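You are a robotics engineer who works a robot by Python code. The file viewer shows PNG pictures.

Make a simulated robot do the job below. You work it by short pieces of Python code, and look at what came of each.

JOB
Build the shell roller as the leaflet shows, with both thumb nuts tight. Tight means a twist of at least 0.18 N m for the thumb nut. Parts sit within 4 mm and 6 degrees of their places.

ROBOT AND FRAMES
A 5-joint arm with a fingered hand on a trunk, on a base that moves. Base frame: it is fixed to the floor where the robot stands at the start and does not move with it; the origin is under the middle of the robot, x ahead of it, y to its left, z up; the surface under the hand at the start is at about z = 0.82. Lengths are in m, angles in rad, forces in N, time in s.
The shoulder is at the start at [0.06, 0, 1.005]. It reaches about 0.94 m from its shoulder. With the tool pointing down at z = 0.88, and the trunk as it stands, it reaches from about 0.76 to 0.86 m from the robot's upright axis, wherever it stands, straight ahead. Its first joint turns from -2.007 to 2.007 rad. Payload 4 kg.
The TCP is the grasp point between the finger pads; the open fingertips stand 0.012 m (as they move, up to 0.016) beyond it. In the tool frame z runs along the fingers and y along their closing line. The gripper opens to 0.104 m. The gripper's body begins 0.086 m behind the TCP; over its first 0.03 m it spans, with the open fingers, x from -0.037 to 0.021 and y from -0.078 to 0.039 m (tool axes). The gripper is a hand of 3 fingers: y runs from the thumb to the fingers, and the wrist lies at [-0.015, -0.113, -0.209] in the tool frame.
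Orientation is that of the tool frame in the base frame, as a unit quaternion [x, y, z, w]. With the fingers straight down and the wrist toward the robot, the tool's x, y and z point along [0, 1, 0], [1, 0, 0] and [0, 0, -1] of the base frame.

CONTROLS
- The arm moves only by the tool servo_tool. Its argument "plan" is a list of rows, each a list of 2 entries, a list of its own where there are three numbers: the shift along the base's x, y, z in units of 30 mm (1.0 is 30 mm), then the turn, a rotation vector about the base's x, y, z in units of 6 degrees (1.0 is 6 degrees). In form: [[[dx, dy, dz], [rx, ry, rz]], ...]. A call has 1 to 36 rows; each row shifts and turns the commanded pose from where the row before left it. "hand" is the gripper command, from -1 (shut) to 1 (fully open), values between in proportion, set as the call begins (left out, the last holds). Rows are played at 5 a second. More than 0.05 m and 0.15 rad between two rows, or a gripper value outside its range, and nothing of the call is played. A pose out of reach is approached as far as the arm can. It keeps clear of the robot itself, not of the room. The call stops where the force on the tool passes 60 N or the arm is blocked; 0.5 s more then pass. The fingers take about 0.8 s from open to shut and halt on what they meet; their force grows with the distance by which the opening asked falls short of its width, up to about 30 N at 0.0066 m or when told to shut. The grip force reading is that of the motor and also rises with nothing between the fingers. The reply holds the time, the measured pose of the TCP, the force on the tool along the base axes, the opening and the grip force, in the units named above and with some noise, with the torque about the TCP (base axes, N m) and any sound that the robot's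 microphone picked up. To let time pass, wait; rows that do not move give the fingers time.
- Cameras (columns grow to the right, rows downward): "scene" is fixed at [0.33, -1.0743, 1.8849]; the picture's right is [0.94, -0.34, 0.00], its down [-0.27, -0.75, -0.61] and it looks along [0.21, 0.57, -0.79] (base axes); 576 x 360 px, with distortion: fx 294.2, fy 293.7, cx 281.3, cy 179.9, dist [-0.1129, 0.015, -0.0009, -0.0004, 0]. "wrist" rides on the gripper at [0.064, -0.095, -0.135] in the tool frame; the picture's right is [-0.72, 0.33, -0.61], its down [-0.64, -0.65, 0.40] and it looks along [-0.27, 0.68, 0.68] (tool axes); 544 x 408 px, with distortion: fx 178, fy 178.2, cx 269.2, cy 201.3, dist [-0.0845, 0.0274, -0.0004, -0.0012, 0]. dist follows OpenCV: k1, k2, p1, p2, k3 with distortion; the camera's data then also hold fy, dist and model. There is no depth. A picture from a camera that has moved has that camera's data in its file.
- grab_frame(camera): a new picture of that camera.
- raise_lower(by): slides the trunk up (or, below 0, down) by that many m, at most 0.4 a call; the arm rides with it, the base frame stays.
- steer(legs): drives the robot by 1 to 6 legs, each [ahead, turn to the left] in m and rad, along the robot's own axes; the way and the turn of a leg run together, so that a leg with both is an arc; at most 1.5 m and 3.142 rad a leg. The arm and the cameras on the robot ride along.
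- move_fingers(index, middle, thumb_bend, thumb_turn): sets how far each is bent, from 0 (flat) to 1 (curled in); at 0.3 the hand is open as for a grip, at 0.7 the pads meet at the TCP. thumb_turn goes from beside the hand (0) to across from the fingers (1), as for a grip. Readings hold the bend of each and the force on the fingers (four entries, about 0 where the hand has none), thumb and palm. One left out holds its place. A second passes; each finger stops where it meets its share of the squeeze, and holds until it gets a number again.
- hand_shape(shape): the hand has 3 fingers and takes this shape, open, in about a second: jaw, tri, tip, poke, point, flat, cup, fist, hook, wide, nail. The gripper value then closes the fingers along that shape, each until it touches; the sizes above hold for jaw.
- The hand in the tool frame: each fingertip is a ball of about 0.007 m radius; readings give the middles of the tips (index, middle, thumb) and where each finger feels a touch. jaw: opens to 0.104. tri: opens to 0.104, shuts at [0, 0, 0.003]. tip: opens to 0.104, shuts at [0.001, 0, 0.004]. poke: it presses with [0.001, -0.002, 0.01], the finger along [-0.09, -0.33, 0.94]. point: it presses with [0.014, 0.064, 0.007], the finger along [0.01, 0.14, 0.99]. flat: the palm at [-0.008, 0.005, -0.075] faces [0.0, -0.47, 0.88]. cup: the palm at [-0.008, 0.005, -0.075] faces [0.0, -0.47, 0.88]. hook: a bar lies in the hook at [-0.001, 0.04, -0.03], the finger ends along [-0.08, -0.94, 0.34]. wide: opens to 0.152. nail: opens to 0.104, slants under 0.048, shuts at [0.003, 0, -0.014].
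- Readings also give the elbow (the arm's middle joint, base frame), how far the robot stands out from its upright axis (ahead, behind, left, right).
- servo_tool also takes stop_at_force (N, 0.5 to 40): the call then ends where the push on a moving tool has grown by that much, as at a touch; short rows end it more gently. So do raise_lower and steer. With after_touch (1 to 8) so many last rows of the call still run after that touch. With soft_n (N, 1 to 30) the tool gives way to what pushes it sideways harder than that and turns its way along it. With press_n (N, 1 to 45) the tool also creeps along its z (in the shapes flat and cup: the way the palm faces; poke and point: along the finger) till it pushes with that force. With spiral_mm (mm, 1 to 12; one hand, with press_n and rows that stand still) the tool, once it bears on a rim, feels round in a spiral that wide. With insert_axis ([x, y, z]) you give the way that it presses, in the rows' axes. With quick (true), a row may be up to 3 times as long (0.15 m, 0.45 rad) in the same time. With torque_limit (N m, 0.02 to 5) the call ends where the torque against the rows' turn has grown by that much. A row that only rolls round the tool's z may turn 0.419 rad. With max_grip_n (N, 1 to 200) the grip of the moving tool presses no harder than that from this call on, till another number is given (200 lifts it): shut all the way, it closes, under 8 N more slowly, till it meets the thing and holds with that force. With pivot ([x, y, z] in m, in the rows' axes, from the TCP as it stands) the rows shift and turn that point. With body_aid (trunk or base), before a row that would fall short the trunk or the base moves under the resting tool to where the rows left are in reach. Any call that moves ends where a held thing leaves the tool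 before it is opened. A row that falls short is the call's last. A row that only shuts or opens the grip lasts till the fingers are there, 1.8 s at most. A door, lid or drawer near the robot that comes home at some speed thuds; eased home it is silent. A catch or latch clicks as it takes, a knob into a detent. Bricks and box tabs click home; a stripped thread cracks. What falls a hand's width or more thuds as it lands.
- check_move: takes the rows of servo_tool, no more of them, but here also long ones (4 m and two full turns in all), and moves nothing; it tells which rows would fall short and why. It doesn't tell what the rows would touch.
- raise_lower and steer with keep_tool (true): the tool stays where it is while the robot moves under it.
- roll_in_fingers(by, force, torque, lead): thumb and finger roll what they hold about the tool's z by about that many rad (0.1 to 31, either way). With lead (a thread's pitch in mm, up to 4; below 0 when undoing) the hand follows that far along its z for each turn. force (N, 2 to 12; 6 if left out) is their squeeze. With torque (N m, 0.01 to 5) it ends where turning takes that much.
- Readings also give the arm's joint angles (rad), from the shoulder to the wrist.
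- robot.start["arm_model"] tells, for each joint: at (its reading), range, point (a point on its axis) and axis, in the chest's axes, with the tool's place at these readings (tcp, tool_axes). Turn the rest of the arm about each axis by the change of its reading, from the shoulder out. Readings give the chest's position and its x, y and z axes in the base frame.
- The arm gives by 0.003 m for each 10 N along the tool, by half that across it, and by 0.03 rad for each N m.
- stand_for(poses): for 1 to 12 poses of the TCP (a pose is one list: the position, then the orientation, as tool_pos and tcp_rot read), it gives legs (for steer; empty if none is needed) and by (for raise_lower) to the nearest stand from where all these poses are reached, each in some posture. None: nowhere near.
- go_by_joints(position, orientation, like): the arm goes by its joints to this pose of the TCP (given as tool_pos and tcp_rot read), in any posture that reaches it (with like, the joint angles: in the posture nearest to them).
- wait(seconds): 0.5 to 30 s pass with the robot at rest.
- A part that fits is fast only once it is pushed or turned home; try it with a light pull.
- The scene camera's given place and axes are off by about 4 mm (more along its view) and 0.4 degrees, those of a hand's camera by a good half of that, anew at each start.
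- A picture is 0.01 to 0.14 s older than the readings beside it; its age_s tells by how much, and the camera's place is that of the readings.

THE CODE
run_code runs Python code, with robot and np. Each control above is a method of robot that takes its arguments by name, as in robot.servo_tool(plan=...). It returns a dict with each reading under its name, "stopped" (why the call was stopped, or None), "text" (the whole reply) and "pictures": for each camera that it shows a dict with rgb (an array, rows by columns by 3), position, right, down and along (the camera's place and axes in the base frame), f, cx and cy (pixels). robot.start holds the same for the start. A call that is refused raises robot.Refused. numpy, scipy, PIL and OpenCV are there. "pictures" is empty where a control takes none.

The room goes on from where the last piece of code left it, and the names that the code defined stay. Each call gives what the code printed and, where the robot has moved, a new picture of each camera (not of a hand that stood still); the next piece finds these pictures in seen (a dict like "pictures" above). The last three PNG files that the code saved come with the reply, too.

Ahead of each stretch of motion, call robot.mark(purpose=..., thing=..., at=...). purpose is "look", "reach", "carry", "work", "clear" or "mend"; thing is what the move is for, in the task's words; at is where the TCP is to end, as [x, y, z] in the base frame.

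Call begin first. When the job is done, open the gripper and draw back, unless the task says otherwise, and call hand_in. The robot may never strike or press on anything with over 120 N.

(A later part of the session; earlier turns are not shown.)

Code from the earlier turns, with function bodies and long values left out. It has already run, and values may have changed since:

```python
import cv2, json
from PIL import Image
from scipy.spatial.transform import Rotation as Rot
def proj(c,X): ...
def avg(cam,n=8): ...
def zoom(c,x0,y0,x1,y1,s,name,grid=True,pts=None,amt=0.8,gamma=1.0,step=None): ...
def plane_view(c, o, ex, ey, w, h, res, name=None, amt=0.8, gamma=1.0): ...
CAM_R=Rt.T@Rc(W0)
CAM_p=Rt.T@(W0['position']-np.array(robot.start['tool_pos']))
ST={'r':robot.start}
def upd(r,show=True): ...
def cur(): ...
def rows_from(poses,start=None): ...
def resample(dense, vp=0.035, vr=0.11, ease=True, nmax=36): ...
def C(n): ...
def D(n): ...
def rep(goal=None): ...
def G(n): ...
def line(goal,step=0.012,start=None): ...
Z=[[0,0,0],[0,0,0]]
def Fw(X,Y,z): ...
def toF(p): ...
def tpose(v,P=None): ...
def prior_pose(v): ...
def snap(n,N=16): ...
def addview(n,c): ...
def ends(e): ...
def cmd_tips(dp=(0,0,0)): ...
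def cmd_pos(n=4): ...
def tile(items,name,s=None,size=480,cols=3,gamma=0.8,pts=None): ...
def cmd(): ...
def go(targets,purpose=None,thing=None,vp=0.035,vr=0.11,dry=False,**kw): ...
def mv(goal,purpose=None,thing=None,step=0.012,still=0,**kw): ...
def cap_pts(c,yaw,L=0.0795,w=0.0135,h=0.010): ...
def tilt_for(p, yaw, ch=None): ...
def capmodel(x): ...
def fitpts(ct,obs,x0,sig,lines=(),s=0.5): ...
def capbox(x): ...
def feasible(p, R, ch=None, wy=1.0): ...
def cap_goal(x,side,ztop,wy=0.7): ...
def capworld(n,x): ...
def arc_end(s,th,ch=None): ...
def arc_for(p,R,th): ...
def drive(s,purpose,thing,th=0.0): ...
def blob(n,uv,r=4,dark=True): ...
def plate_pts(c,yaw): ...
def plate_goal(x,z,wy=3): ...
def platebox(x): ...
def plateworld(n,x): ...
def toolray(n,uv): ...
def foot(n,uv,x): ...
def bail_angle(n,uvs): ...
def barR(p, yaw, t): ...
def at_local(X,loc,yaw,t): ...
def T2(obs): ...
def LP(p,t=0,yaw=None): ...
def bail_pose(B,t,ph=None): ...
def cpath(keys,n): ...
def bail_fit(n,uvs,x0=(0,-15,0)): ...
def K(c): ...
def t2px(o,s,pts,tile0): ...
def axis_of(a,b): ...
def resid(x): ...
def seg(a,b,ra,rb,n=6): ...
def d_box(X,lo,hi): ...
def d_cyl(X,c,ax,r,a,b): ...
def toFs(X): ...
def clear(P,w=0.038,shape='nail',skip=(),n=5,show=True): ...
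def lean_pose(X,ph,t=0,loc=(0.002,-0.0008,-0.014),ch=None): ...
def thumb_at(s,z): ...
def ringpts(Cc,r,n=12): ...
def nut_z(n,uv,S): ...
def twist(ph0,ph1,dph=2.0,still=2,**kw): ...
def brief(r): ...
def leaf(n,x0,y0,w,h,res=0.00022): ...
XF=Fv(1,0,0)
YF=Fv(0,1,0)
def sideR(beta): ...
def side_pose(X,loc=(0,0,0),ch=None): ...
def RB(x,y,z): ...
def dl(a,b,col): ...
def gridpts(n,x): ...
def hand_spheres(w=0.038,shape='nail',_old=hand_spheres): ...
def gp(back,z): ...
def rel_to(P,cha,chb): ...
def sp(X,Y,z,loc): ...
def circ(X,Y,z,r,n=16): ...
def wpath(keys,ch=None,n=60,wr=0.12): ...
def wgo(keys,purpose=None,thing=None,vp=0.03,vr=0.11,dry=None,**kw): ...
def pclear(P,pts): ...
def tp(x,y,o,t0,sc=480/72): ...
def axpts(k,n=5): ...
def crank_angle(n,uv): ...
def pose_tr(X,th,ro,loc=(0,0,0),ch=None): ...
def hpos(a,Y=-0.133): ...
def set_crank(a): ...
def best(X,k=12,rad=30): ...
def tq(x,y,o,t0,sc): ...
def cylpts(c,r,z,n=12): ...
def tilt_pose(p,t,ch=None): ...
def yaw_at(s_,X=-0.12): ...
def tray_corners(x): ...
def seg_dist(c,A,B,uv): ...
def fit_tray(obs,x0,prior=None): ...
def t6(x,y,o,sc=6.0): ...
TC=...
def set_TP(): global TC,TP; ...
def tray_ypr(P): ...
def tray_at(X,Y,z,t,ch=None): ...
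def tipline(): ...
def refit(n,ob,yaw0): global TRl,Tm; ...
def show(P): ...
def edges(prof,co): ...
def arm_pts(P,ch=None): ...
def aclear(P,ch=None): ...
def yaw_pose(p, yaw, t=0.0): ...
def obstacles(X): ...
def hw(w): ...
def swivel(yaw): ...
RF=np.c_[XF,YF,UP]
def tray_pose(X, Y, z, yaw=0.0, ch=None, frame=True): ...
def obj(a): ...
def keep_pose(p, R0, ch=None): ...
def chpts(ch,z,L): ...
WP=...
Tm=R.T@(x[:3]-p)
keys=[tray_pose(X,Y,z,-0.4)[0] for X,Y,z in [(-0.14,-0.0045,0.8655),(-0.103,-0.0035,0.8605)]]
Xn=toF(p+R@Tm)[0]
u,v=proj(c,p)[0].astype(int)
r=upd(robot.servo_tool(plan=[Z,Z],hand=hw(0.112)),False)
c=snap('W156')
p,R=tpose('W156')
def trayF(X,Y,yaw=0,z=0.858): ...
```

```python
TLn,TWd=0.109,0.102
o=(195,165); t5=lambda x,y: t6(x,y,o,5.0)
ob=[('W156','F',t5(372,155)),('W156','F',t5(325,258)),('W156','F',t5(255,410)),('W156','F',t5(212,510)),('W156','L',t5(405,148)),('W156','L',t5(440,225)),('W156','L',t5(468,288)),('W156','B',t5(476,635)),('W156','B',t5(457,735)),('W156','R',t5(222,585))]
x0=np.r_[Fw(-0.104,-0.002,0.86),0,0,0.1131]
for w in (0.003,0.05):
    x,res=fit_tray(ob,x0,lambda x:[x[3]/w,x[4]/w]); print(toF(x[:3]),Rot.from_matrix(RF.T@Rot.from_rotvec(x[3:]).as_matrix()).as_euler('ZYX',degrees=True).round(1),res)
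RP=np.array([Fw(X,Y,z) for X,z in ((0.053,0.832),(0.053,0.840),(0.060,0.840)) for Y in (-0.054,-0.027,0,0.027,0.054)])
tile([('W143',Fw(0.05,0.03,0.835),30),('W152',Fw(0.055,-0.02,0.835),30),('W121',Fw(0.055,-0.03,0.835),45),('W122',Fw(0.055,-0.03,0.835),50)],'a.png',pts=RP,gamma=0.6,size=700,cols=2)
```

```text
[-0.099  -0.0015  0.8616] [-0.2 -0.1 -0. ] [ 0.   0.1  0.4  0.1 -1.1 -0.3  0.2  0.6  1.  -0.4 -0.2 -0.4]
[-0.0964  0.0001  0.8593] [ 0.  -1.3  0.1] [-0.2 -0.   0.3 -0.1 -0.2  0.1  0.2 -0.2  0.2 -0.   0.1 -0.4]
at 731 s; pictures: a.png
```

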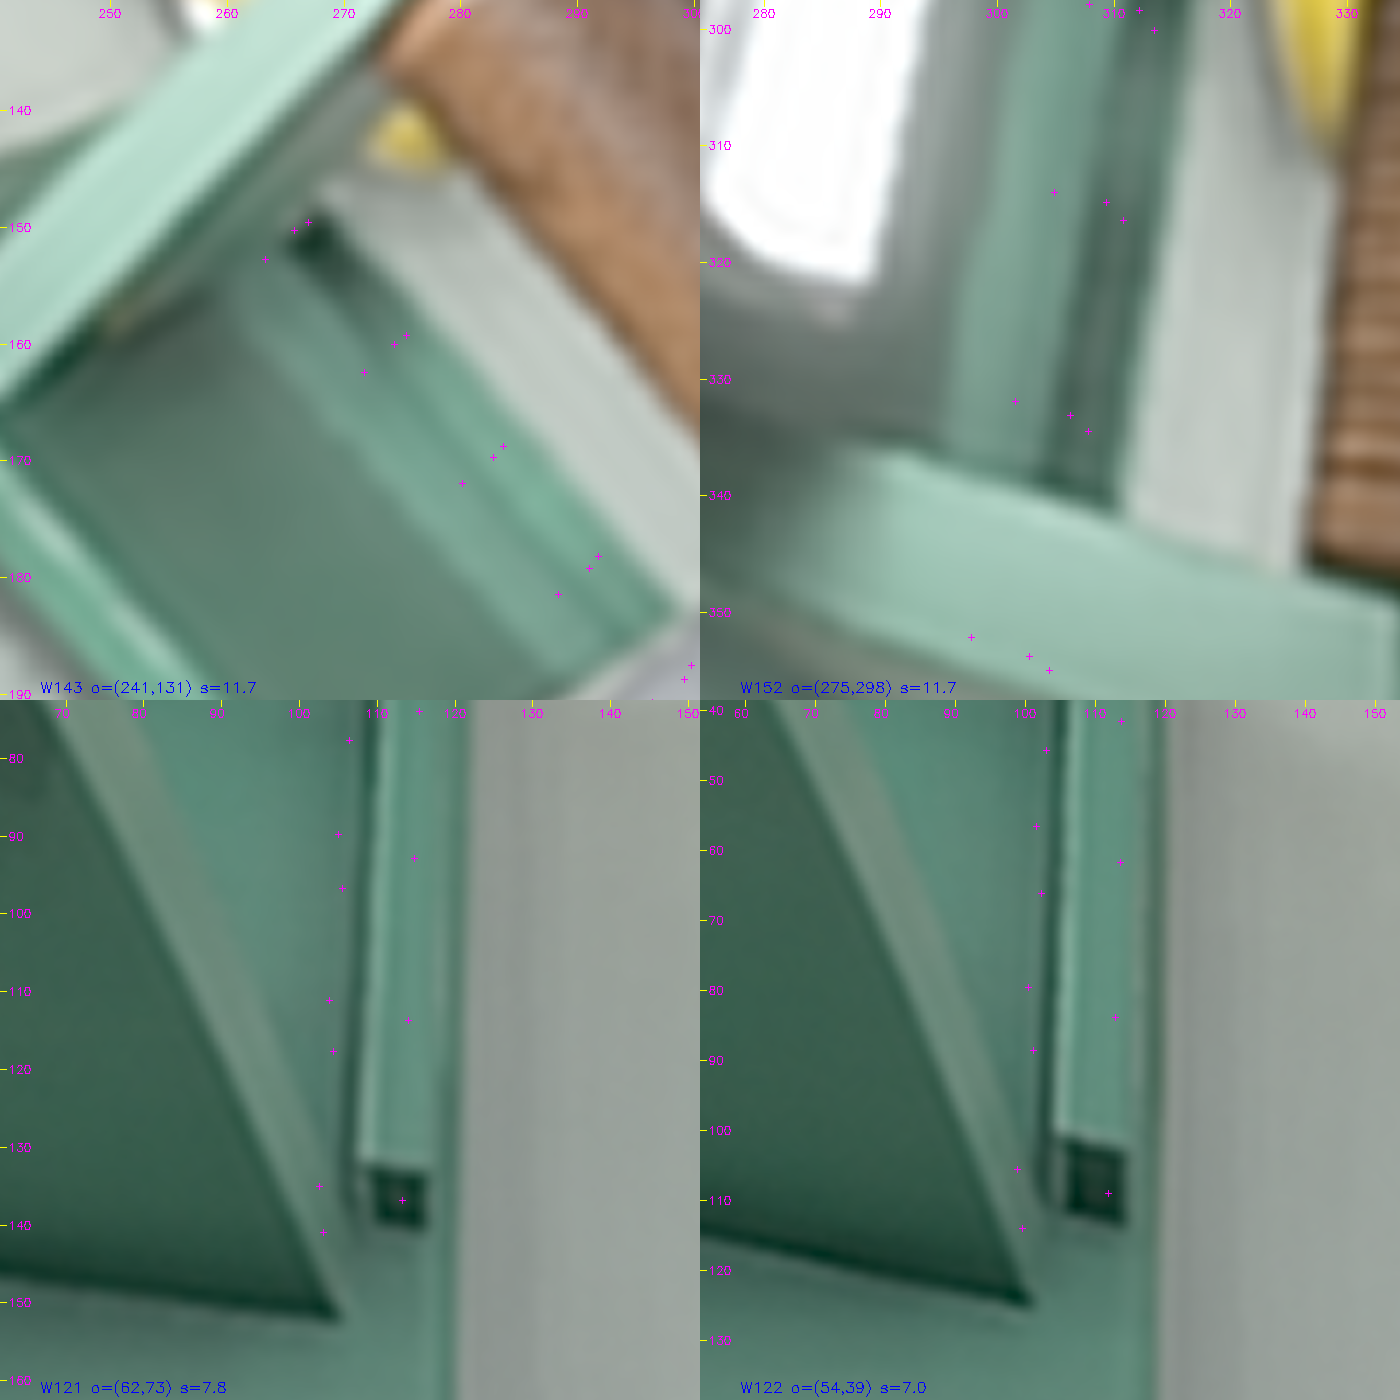

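```python
MT=np.array([-0.011,0.013,0.004])
def push_pose(X,Y,z): 
    tgt=Fw(X,Y,z); p=tgt.copy()
    for i in range(4): P,ph=yaw_pose(p,96.5); p=tgt-P[1]@MT
    return yaw_pose(p,96.5)[0]
Pb=yaw_pose(Fw(-0.128,-0.003,0.853),96.5)[0]
poses=line(Pb,0.014,cmd())
print([clear(P,0.112,'jaw',show=False)[0] for P in poses])
for P in (Pb,push_pose(-0.112,-0.002,0.8505),push_pose(-0.058,-0.002,0.8505)):
    print(toF(P[0]).round(4),toFs(P[0]+np.array([[0.006,0.013,0.004],MT,[0,-0.014,0.003]])@P[1].T).round(4).tolist(),clear(P,0.012,'jaw',show=False)[:3])
print(toFs(Pb[0]+np.array(ST['r']['fingertips'])@Pb[1].T))
```

```text
[(13.4, 'middle', 'wall'), (21.4, 'index', 'table'), (19.7, 'index', 'table'), (21.8, 'index', 'table')]
[-0.128 -0.003  0.853] [[-0.1319, 0.01, 0.847], [-0.1163, 0.01, 0.8537], [-0.1268, -0.017, 0.8502]] [(23.1, 'index', 'table'), (24.1, 'thumb', 'table'), (24.7, 'middle', 'table')]
[-0.1237 -0.015   0.8497] [[-0.1275, -0.002, 0.8436], [-0.112, -0.002, 0.8505], [-0.1224, -0.029, 0.8469]] [(18.2, 'index', 'table'), (19.6, 'thumb', 'table'), (21.5, 'middle', 'table')]
[-0.0696 -0.015   0.8488] [[-0.073, -0.002, 0.8424], [-0.058, -0.002, 0.8505], [-0.0681, -0.029, 0.8462]] [(8.9, 'index', 'base'), (10.0, 'thumb', 'base'), (13.4, 'index', 'table')]
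[[-0.1332  0.0601  0.8504]
 [-0.1175  0.0598  0.8551]
 [-0.1287 -0.0667  0.8528]]
at 731 s; pictures: scene, wrist
```

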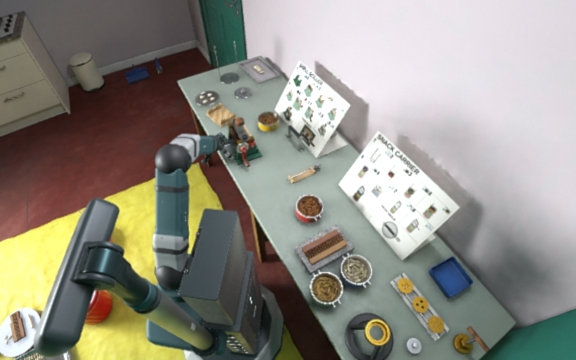

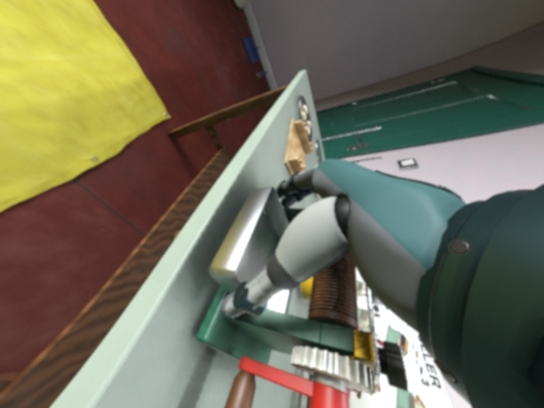

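```python
Pb=yaw_pose(Fw(-0.128,0.0,0.854),96.5)[0]
r=mv(Pb,'clear','tray',step=0.014,hand=hw(0.124))
P1=push_pose(-0.113,-0.002,0.8505)
robot.mark(purpose='reach',thing='tray',at=list(map(float,P1[0])))
s=cmd(); r=upd(robot.servo_tool(plan=rows_from(line(P1,0.004,s),s),hand=hw(0.012)),False); rep(P1); print(r['fingertips'])
MT=np.array(r['fingertips'][1])
if abs(MT[1]-0.013)<0.004:
    r=mv([push_pose(X,-0.002,0.8505) for X in (-0.09,-0.060)],'work','tray',step=0.005,stop_at_force=3)
p,R=cur(); print('middle tip',toF(p+R@np.array(r['fingertips'][1])),r['finger forces'])
c=snap('W157'); p,R=tpose('W157')
zoom(D('W157'),195,165,365,385,5,'a.png',amt=0,gamma=0.6,pts=proj(C('W157'),np.r_[trayF(-0.0545,-0.001,0,0.861),WP]))
```

```text
t 731.7 stop=None p=[ 0.3598 -0.0708  0.8543] F=[-0.1, -0.3, -0.4] T=[0.03, 0.03, -0.01] w=0.1247 g=0.1 err mm [ 0.2 -1.6  0.3] deg [ 0.3 -0.3  0.1]
t 733.2 stop=None p=[ 0.3649 -0.0839  0.8508] F=[-0.4, 0.0, 0.0] T=[0.01, -0.01, -0.02] w=0.0409 g=0.1 err mm [ 0.3 -0.2  1.1] deg [0.  0.  0.1]
[[0.0053, 0.0241, 0.0039], [-0.0112, 0.0216, 0.0037], [0.0002, -0.0332, 0.0031]]
middle tip [-0.1127  0.0064  0.852 ] [0.0, 0.1, 0.0, 0.0, 0.0, 0.1]
at 734 s; pictures: scene, wrist, a.png
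```

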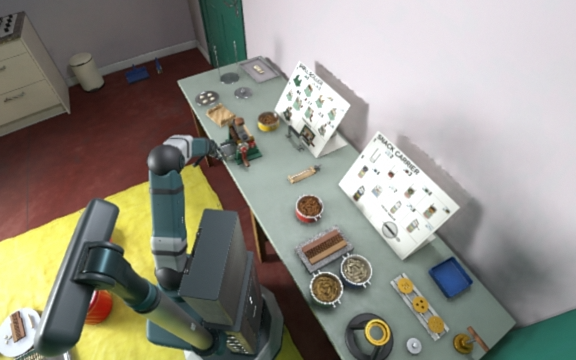

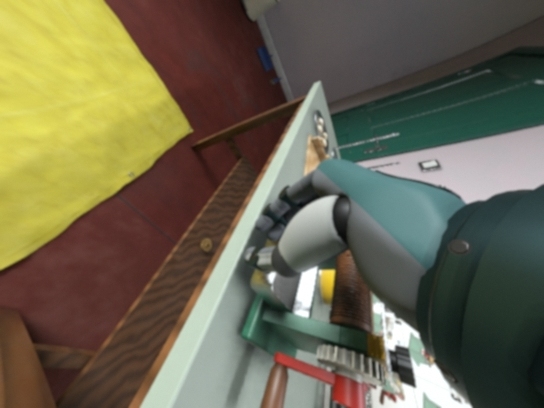

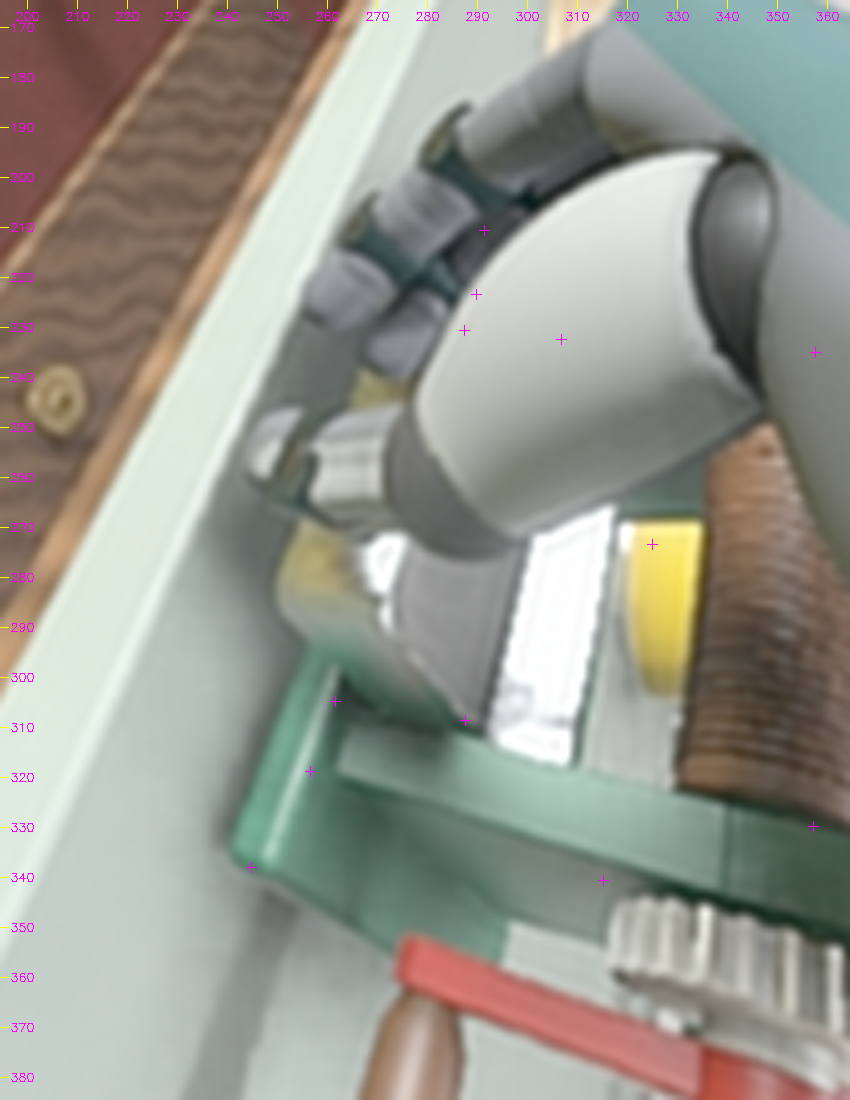

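```python
MT=np.array([-0.011,0.013,0.004])
r=mv([push_pose(X,-0.002,0.8505) for X in (-0.09,-0.060)],'work','tray',step=0.005,stop_at_force=3)
p,R=cur(); print('middle tip',toF(p+R@np.array(r['fingertips'][1])),r['fingertips'],r['finger forces'])
c=snap('W158'); p,R=tpose('W158')
zoom(D('W158'),195,165,365,385,5,'a.png',amt=0,gamma=0.6,pts=proj(C('W158'),np.r_[trayF(-0.0545,-0.001,0,0.861),WP]))
```

```text
t 736.8 stop=stopped in row 12: the force on the tool changed by as much as was asked; the commanded pose now lies on the row's line, as far along as the tool got p=[ 0.417  -0.0755  0.8496] F=[-0.2, -0.2, 0.6] T=[0.02, 0.02, 0.0] w=0.0100 g=0.0 err mm [-0.3  2.3  0.8] deg [-0.1  0.2 -0. ]
   > touch: [-, [-0.0154, 0.0105, 0.0118], -]
   > stopped in row 12: the force on the tool changed by as much as was asked; the commanded pose now lies on the row's line, as far along as the tool got
middle tip [-0.06    0.0005  0.8511] [[0.0063, 0.0125, 0.0048], [-0.011, 0.0132, 0.0041], [0.0005, -0.0138, 0.003]] [0.0, 1.2, 0.0, 0.0, 0.0, 0.0]
at 737 s; pictures: scene, wrist, a.png
```

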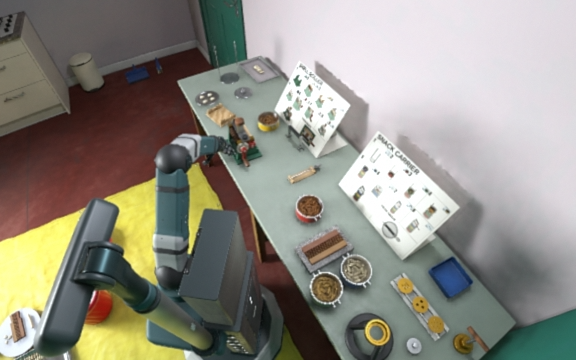

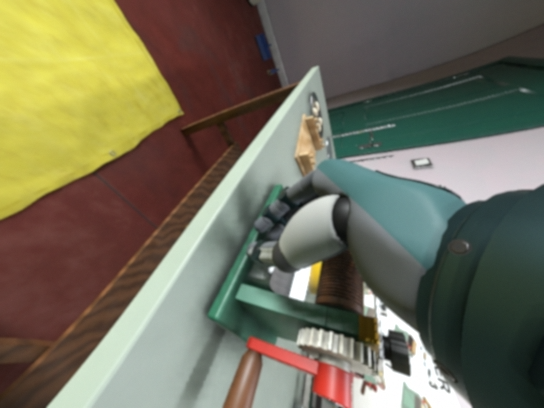

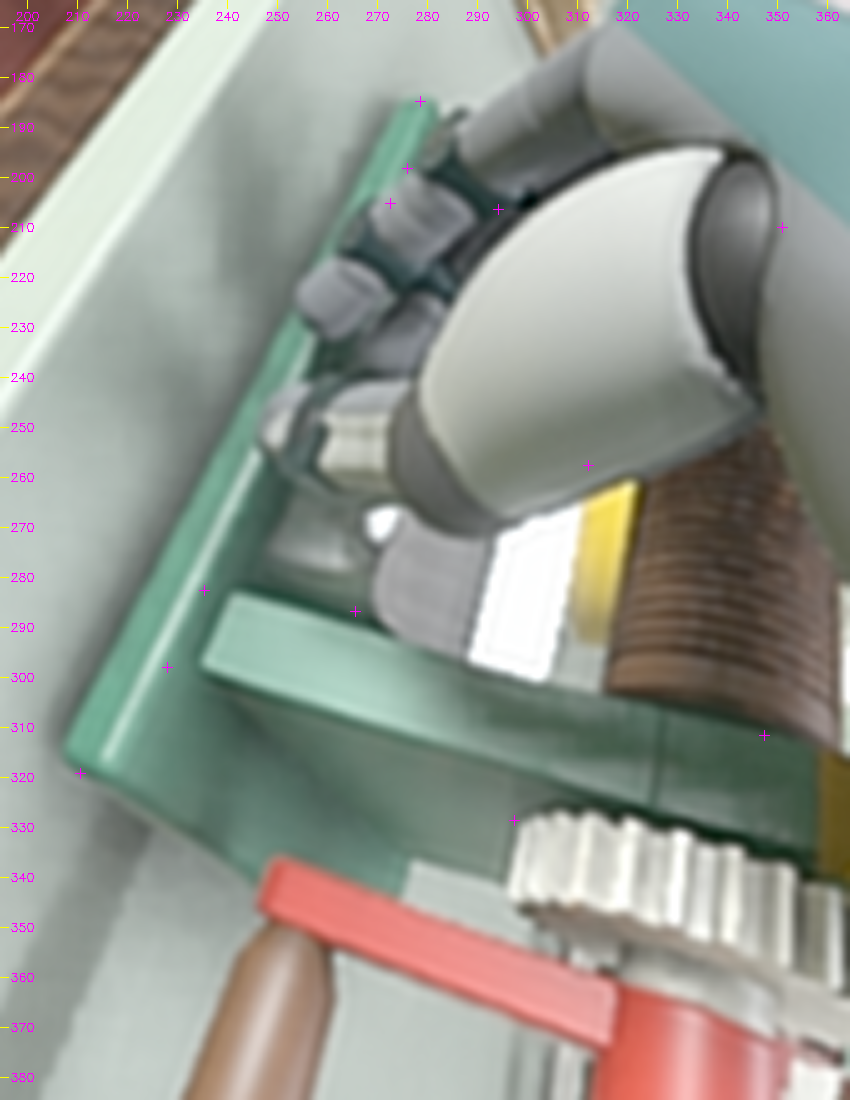

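```python
from matplotlib.path import Path as MPath
```

```text
Traceback (most recent call last):
  File "code273", line 1, in <module>
    from matplotlib.path import Path as MPath
ModuleNotFoundError: No module named 'matplotlib'
at 737 s; pictures: none, as the robot has not moved
```

```python
mask=np.zeros((408,544),np.uint8)
cv2.fillPoly(mask,[np.array([(258,200),(320,158),(460,195),(544,185),(544,408),(455,408),(415,330),(360,275),(345,258),(295,295),(225,310),(225,270),(275,250)])],1)
KP=np.r_[trayF(-0.0535,-0.001,0,0.861)[:2],[Fw(-0.0535,0,0.85),Fw(0,0,1.0),Fw(0,0.061,0.955),Fw(0,-0.061,0.955),Fw(-0.04,0,0.917),Fw(-0.0225,-0.078,0.917),Fw(-0.0225,-0.13,0.857),Fw(-0.063,0.089,0.83),Fw(-0.063,-0.089,0.83)]]
c0_=C('W158')
def fakecam(P):
    c=dict(c0_); Rc_=P[1]@CAM_R; c['position']=P[0]+P[1]@CAM_p; c['right'],c['down'],c['along']=Rc_[:,0],Rc_[:,1],Rc_[:,2]; return c
res=[]
for X in (-0.15,-0.19,-0.23):
  for Y in (-0.06,0,0.06,0.12):
    for z in (0.88,0.94,1.0,1.06):
      for yw in (96.5,80,65):
        try: P=yaw_pose(Fw(X,Y,z),yw)[0]
        except Exception: continue
        uv=proj(fakecam(P),KP); ok=[0<u<543 and 0<v<407 and not mask[int(v),int(u)] for u,v in uv]
        res.append((sum(ok),-round(float(np.linalg.norm(P[0]-cur()[0])),3),X,Y,z,yw,''.join(str(int(o)) for o in ok)))
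for x in sorted(res,reverse=True)[:12]: print(x)
```

```text
(np.int64(10), -0.252, -0.19, 0.06, 1.06, 96.5, '11111111011')
(np.int64(9), -0.14, -0.15, 0.06, 0.94, 80, '01111111011')
(9, -0.149, -0.19, 0, 0.94, 96.5, '01011111111')
(9, -0.17, -0.15, 0, 1.0, 96.5, '11110101111')
(np.int64(9), -0.185, -0.15, 0.06, 1.0, 96.5, '11111110011')
(np.int64(9), -0.233, -0.19, 0.12, 1.0, 65, '11111111001')
(np.int64(9), -0.236, -0.15, 0.06, 1.06, 96.5, '11110111011')
(9, -0.236, -0.15, 0.06, 1.06, 80, '01110111111')
(9, -0.242, -0.19, 0, 1.06, 96.5, '11110101111')
(np.int64(9), -0.261, -0.15, 0.12, 1.06, 65, '11111111001')
(9, -0.273, -0.23, 0.06, 1.06, 80, '01111111101')
(np.int64(9), -0.275, -0.19, 0.12, 1.06, 65, '11111111001')
at 737 s; pictures: none, as the robot has not moved
```

```python
P1=push_pose(-0.09,-0.002,0.856)
r=mv(P1,'clear','tray',step=0.016)
Pe=yaw_pose(Fw(-0.19,0.055,1.04),96.5)[0]
poses=resample(wpath([cmd(),Pe]),0.03,0.1); m=min(clear(P,0.104,'jaw',show=False)[0] for P in poses); print(m)
if m[0]>12:
    r=wgo([Pe],'clear','tray',vp=0.03,hand=hw(0.11),max_grip_n=200)
c=snap('W159',32); addview('S20',avg('scene',24))
u,v=proj(c,Fw(0,0,0.9))[0].astype(int); x0_,y0_=max(0,u-110),max(0,min(v-100,208))
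zoom(D('W159'),x0_,y0_,x0_+220,y0_+200,5,'a.png',amt=0,gamma=0.7,pts=proj(C('W159'),trayF(-0.0545,-0.001,0,0.861)))
zoom(C('S20'),205,100,315,185,10,'b.png',gamma=0.8)
```

```text
t 737.5 stop=None p=[ 0.3886 -0.0814  0.8538] F=[0.1, -0.6, 0.2] T=[0.04, 0.0, -0.05] w=0.0101 g=0.0 err mm [ 1.1 -0.3 -1. ] deg [ 0.  -0.1  0.2]
(30.8, 'index', 'table')
t 739.7 stop=None p=[ 0.2913 -0.0209  1.0388] F=[0.9, 0.2, -0.4] T=[-0.02, 0.01, 0.04] w=0.1117 g=0.0 err mm [-0.5  0.7 -1.2] deg [-0.   0.1 -0. ]
at 740 s; pictures: scene, wrist, a.png, b.png
```

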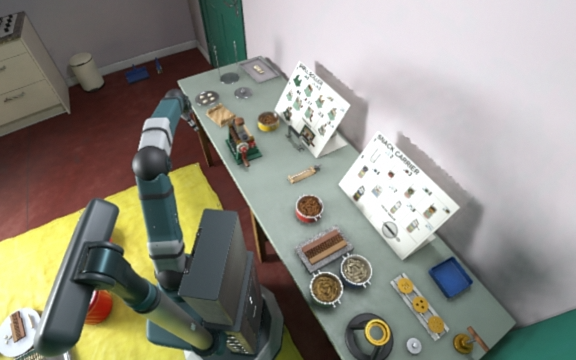

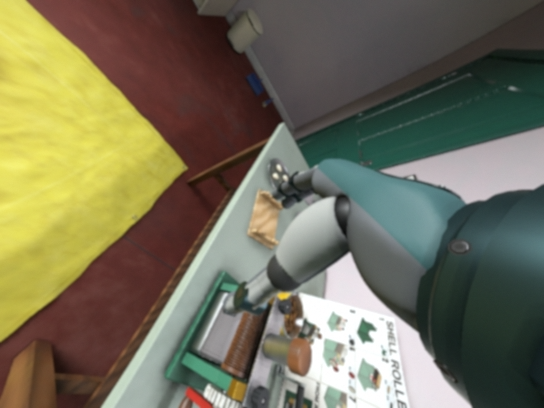

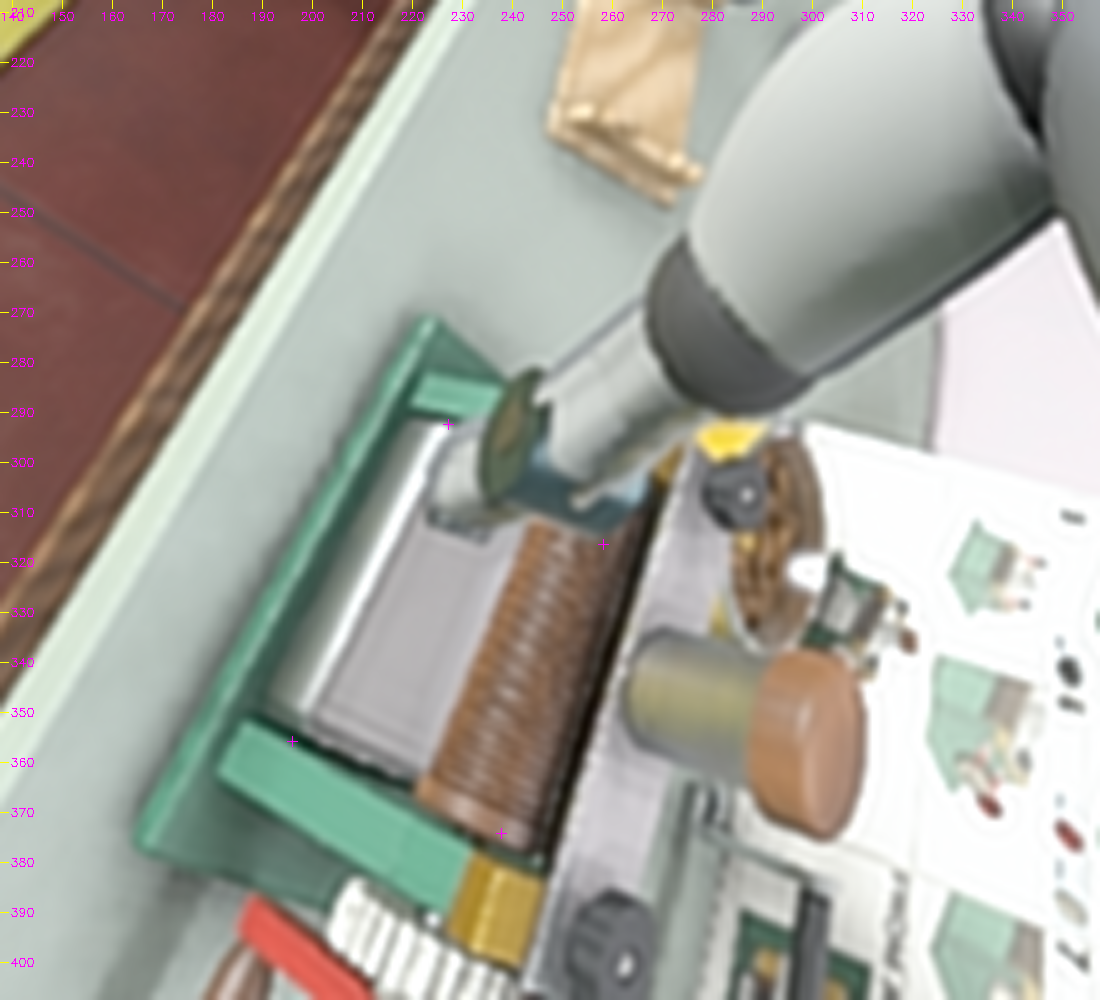

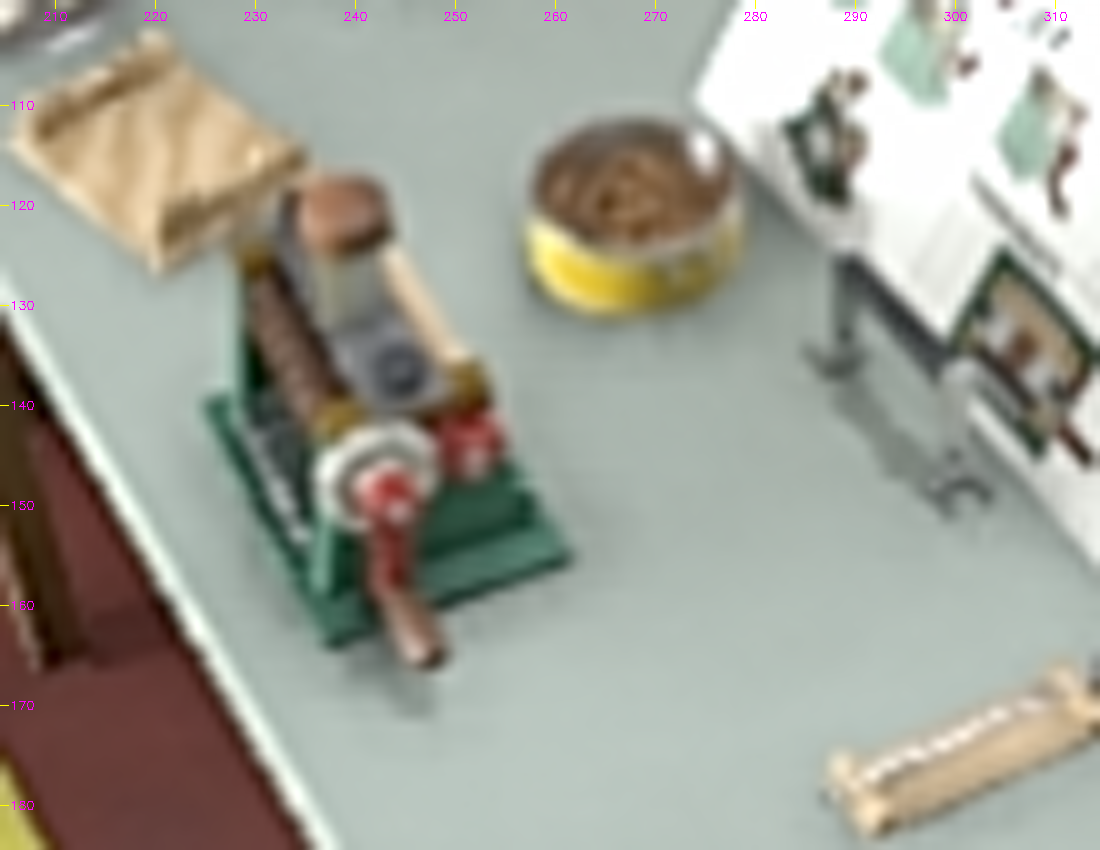

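```python
def ftop(n,z,name,xr=(-0.08,0.02),yr=(-0.08,0.08),res=0.00014,gamma=0.7):
    a=plane_view(D(n),Fw(xr[1],yr[1],z),-YF,-XF,yr[1]-yr[0],xr[1]-xr[0],res,gamma=gamma,amt=0).copy()
    for X in np.arange(xr[0],xr[1]+1e-9,0.01):
        v=int((xr[1]-X)/res); cv2.putText(a,'%d'%round(X*1000),(2,v+4),0,0.45,(255,0,255),1)
        for Y in np.arange(yr[0],yr[1]+1e-9,0.01): cv2.drawMarker(a,(int((yr[1]-Y)/res),v),(255,0,255),cv2.MARKER_CROSS,6,1)
    for Y in np.arange(yr[0],yr[1]+1e-9,0.01): cv2.putText(a,'%d'%round(Y*1000),(int((yr[1]-Y)/res)-10,14),0,0.45,(255,0,255),1)
    Image.fromarray(a).save(name)
print(toF(C('W159')['position']),toF(C('W158')['position']))
ftop('W159',0.861,'a.png'); ftop('W159',0.8335,'b.png'); ftop('W158',0.861,'c.png',xr=(-0.08,0.07),res=0.00018)
```

```text
[-0.2893 -0.0372  1.1489] [-0.1905 -0.1055  0.938 ]
at 740 s; pictures: a.png, b.png, c.png
```

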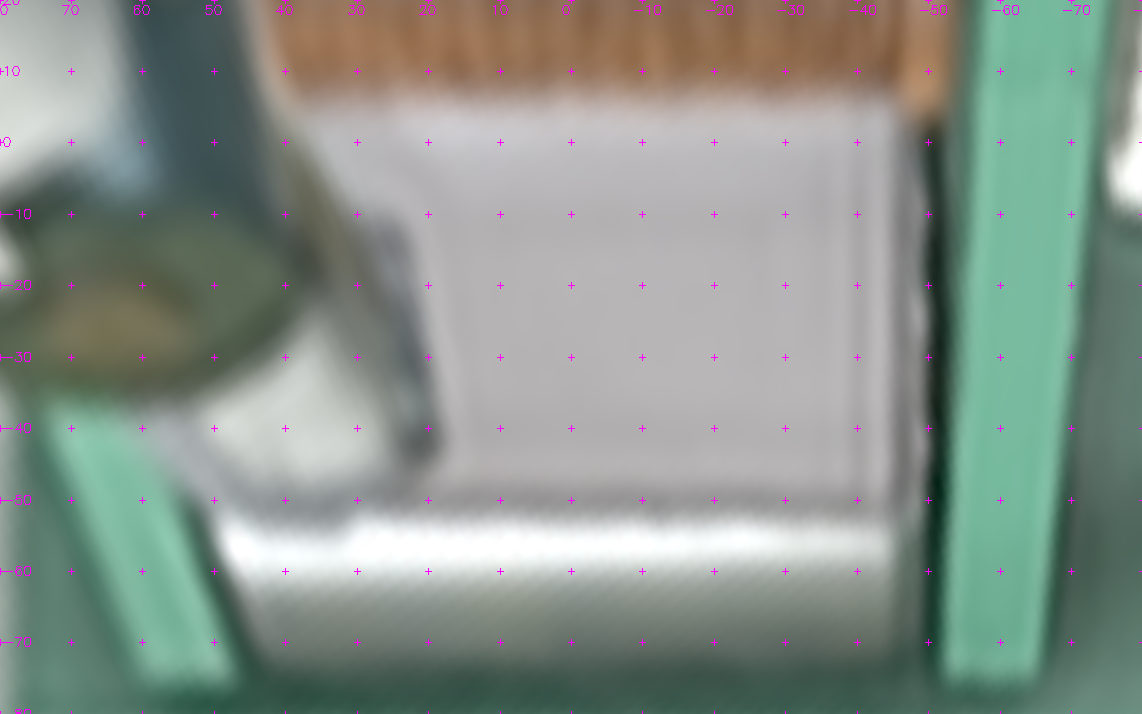

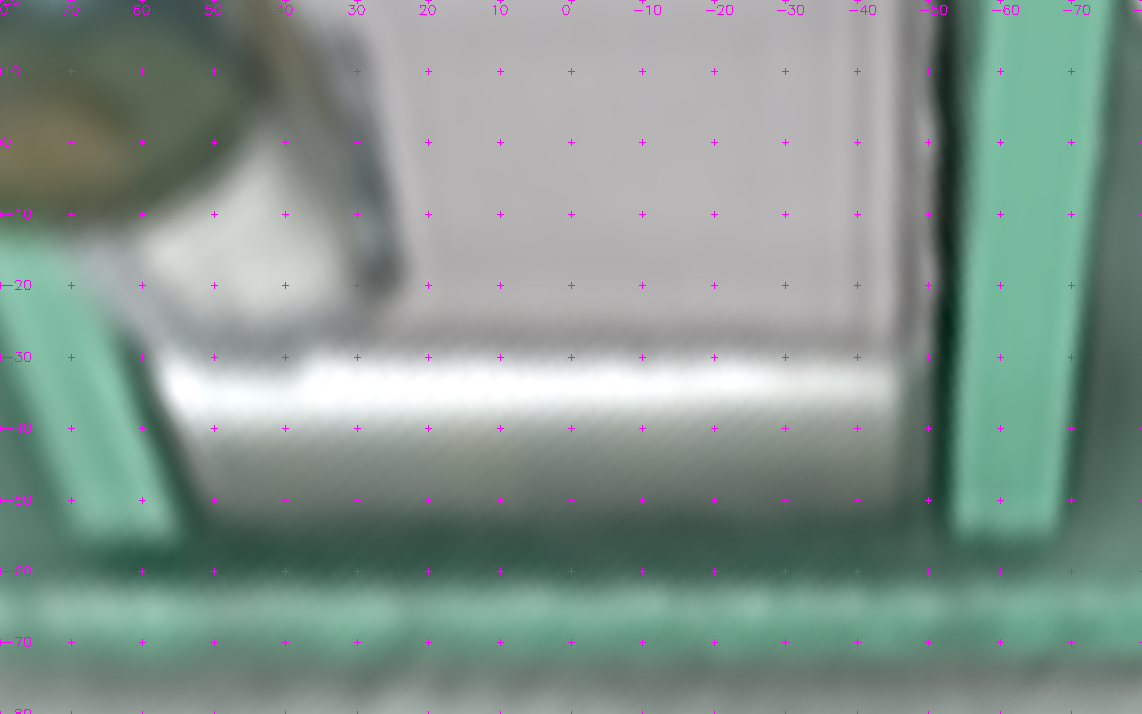

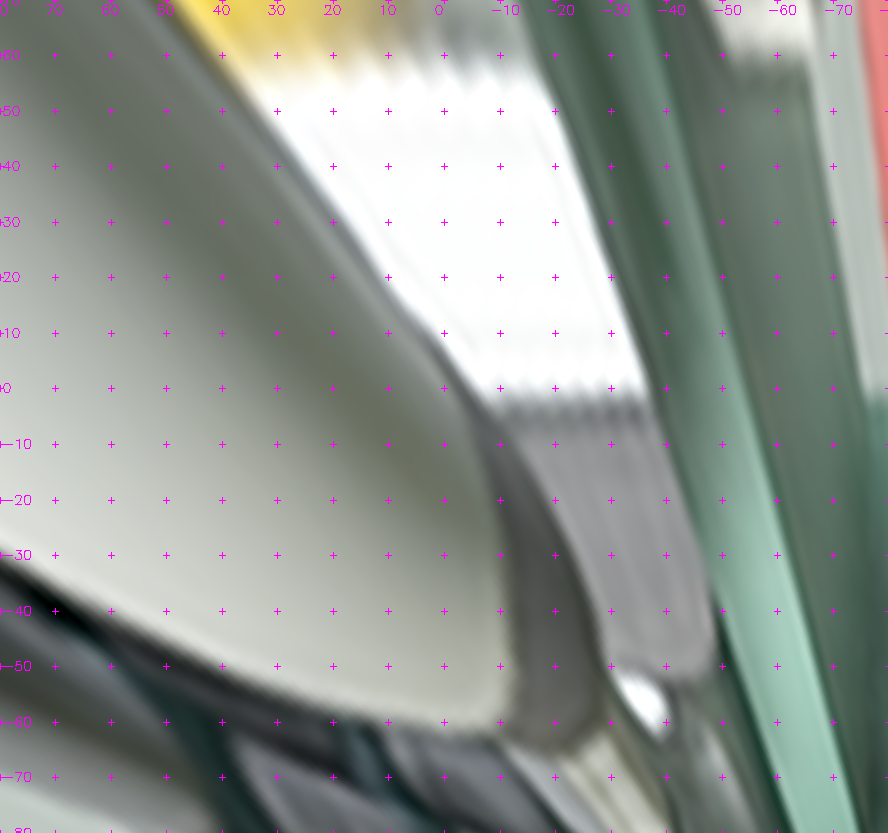

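```python
A=C('S'); B=C('S20')
a=np.array(A.get('rgbf',A['rgb']),float); b=np.array(B.get('rgbf',B['rgb']),float)
b2=b*(a[40:340,380:560].mean((0,1))/b[40:340,380:560].mean((0,1)))
d=np.abs(cv2.GaussianBlur(a-b2,(0,0),0.8)).max(2)
crop=lambda im: cv2.resize(np.clip(im[40:360,165:530],0,255).astype(np.uint8),None,fx=2.5,fy=2.5,interpolation=cv2.INTER_CUBIC)
Image.fromarray(np.concatenate([crop(a),crop(b)],1)).save('a.png')
Image.fromarray(cv2.resize(np.clip(d*4,0,255).astype(np.uint8),None,fx=2.5,fy=2.5)).save('b.png')
print(ST['r']['text'])
```

```text
t: 739.7
tool_pos: [0.2913, -0.0209, 1.0388]
tcp_rot: [-0.056, 0.988, 0.008, 0.145]
wrist_force: [0.9, 0.2, -0.4]
torque: [-0.02, 0.01, 0.04]
gripper_width: 0.1117
gripper_force: 0.0
shape: wide
bend: [0.3, 0.29, 0.38, 0.97]
finger forces: [0.0, 0.0, 0.0, 0.0, 0.0, 0.0]
fingertips: [[0.0052, 0.0605, 0.0015], [-0.0112, 0.0617, 0.002], [-0.0003, -0.0623, -0.0003]]
joint angles: [1.368, 0.468, 0.0, 1.354, 0.0, 0.621, -0.463]
elbow: [0.1715, -0.4812, 1.2925]
joints allow a turn about the tool's z of: [0.0, 0.0]
trunk travel left (down, up): [-0.52, 0.47]
robot x, y, heading: [0.1775, -0.6907, 2.685]
stands out: [0.286, 0.286, 0.326, 0.722]
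chest position: [0.178, -0.6877, 1.0101]
chest axes: [[-0.8988, 0.4383, 0.0], [-0.4383, -0.8988, -0.0001], [0.0, -0.0001, 1.0]]
at 740 s; pictures: a.png, b.png
```

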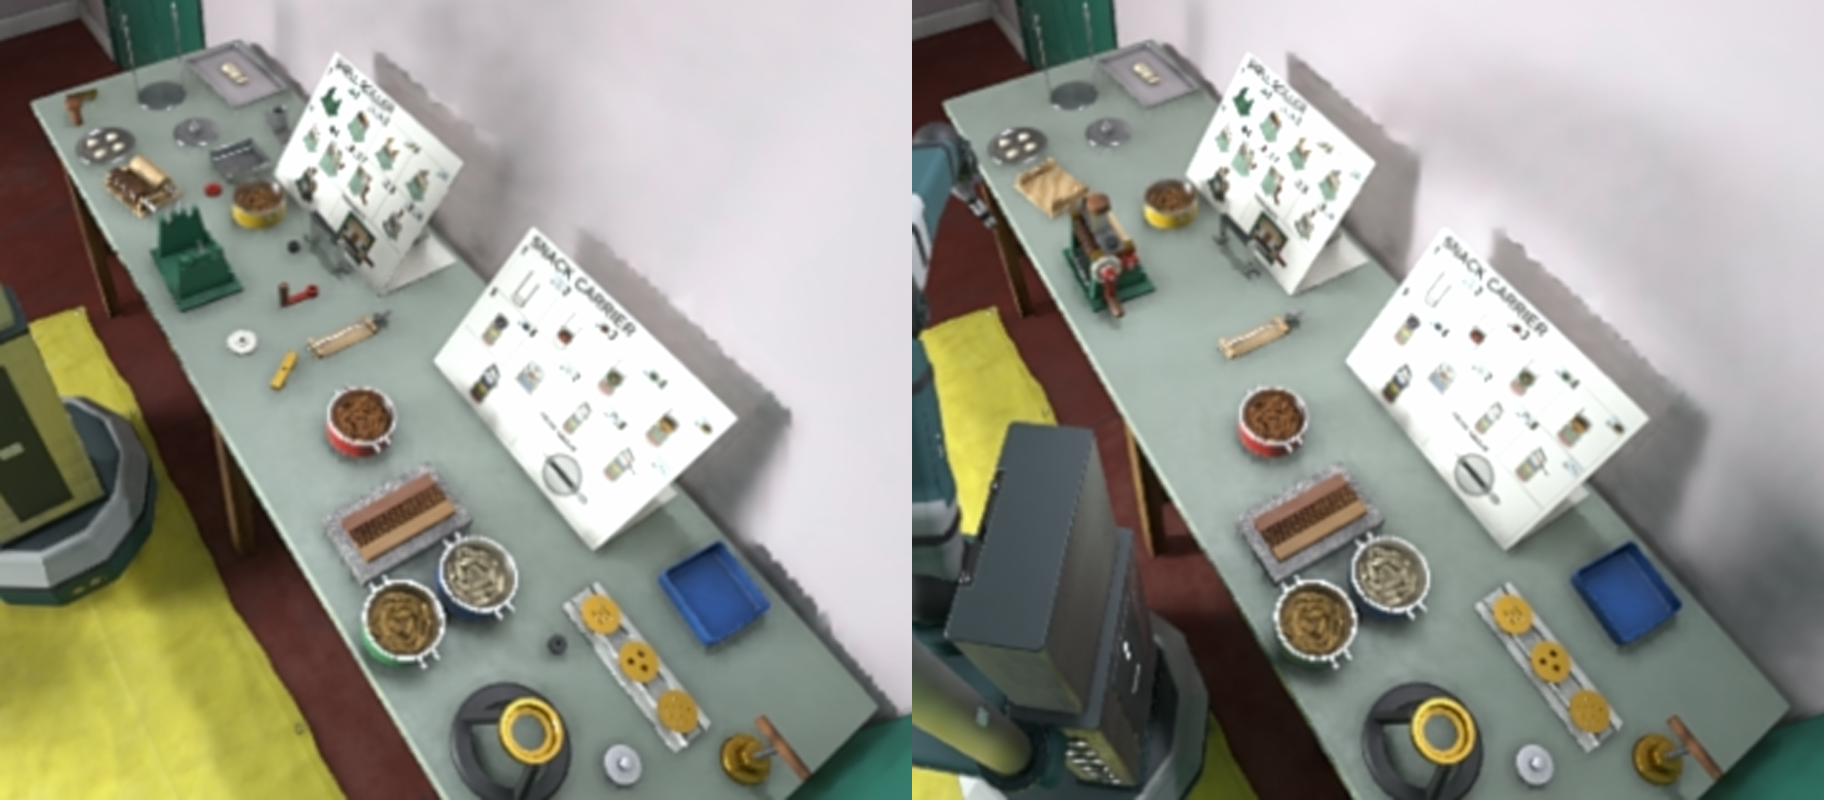

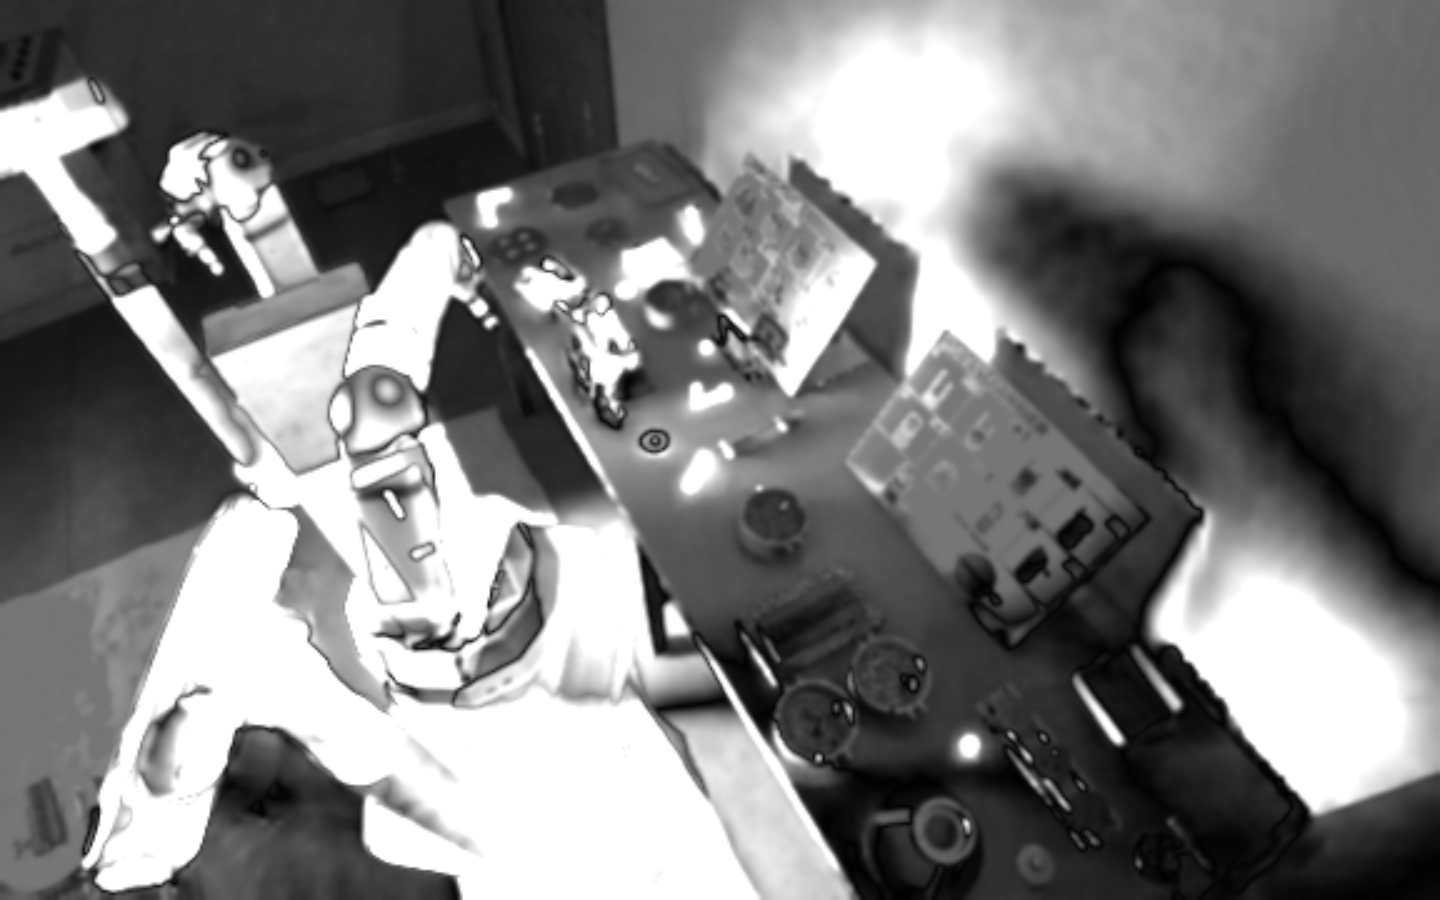

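Request:
hand_in()

```text
Handed in.
```

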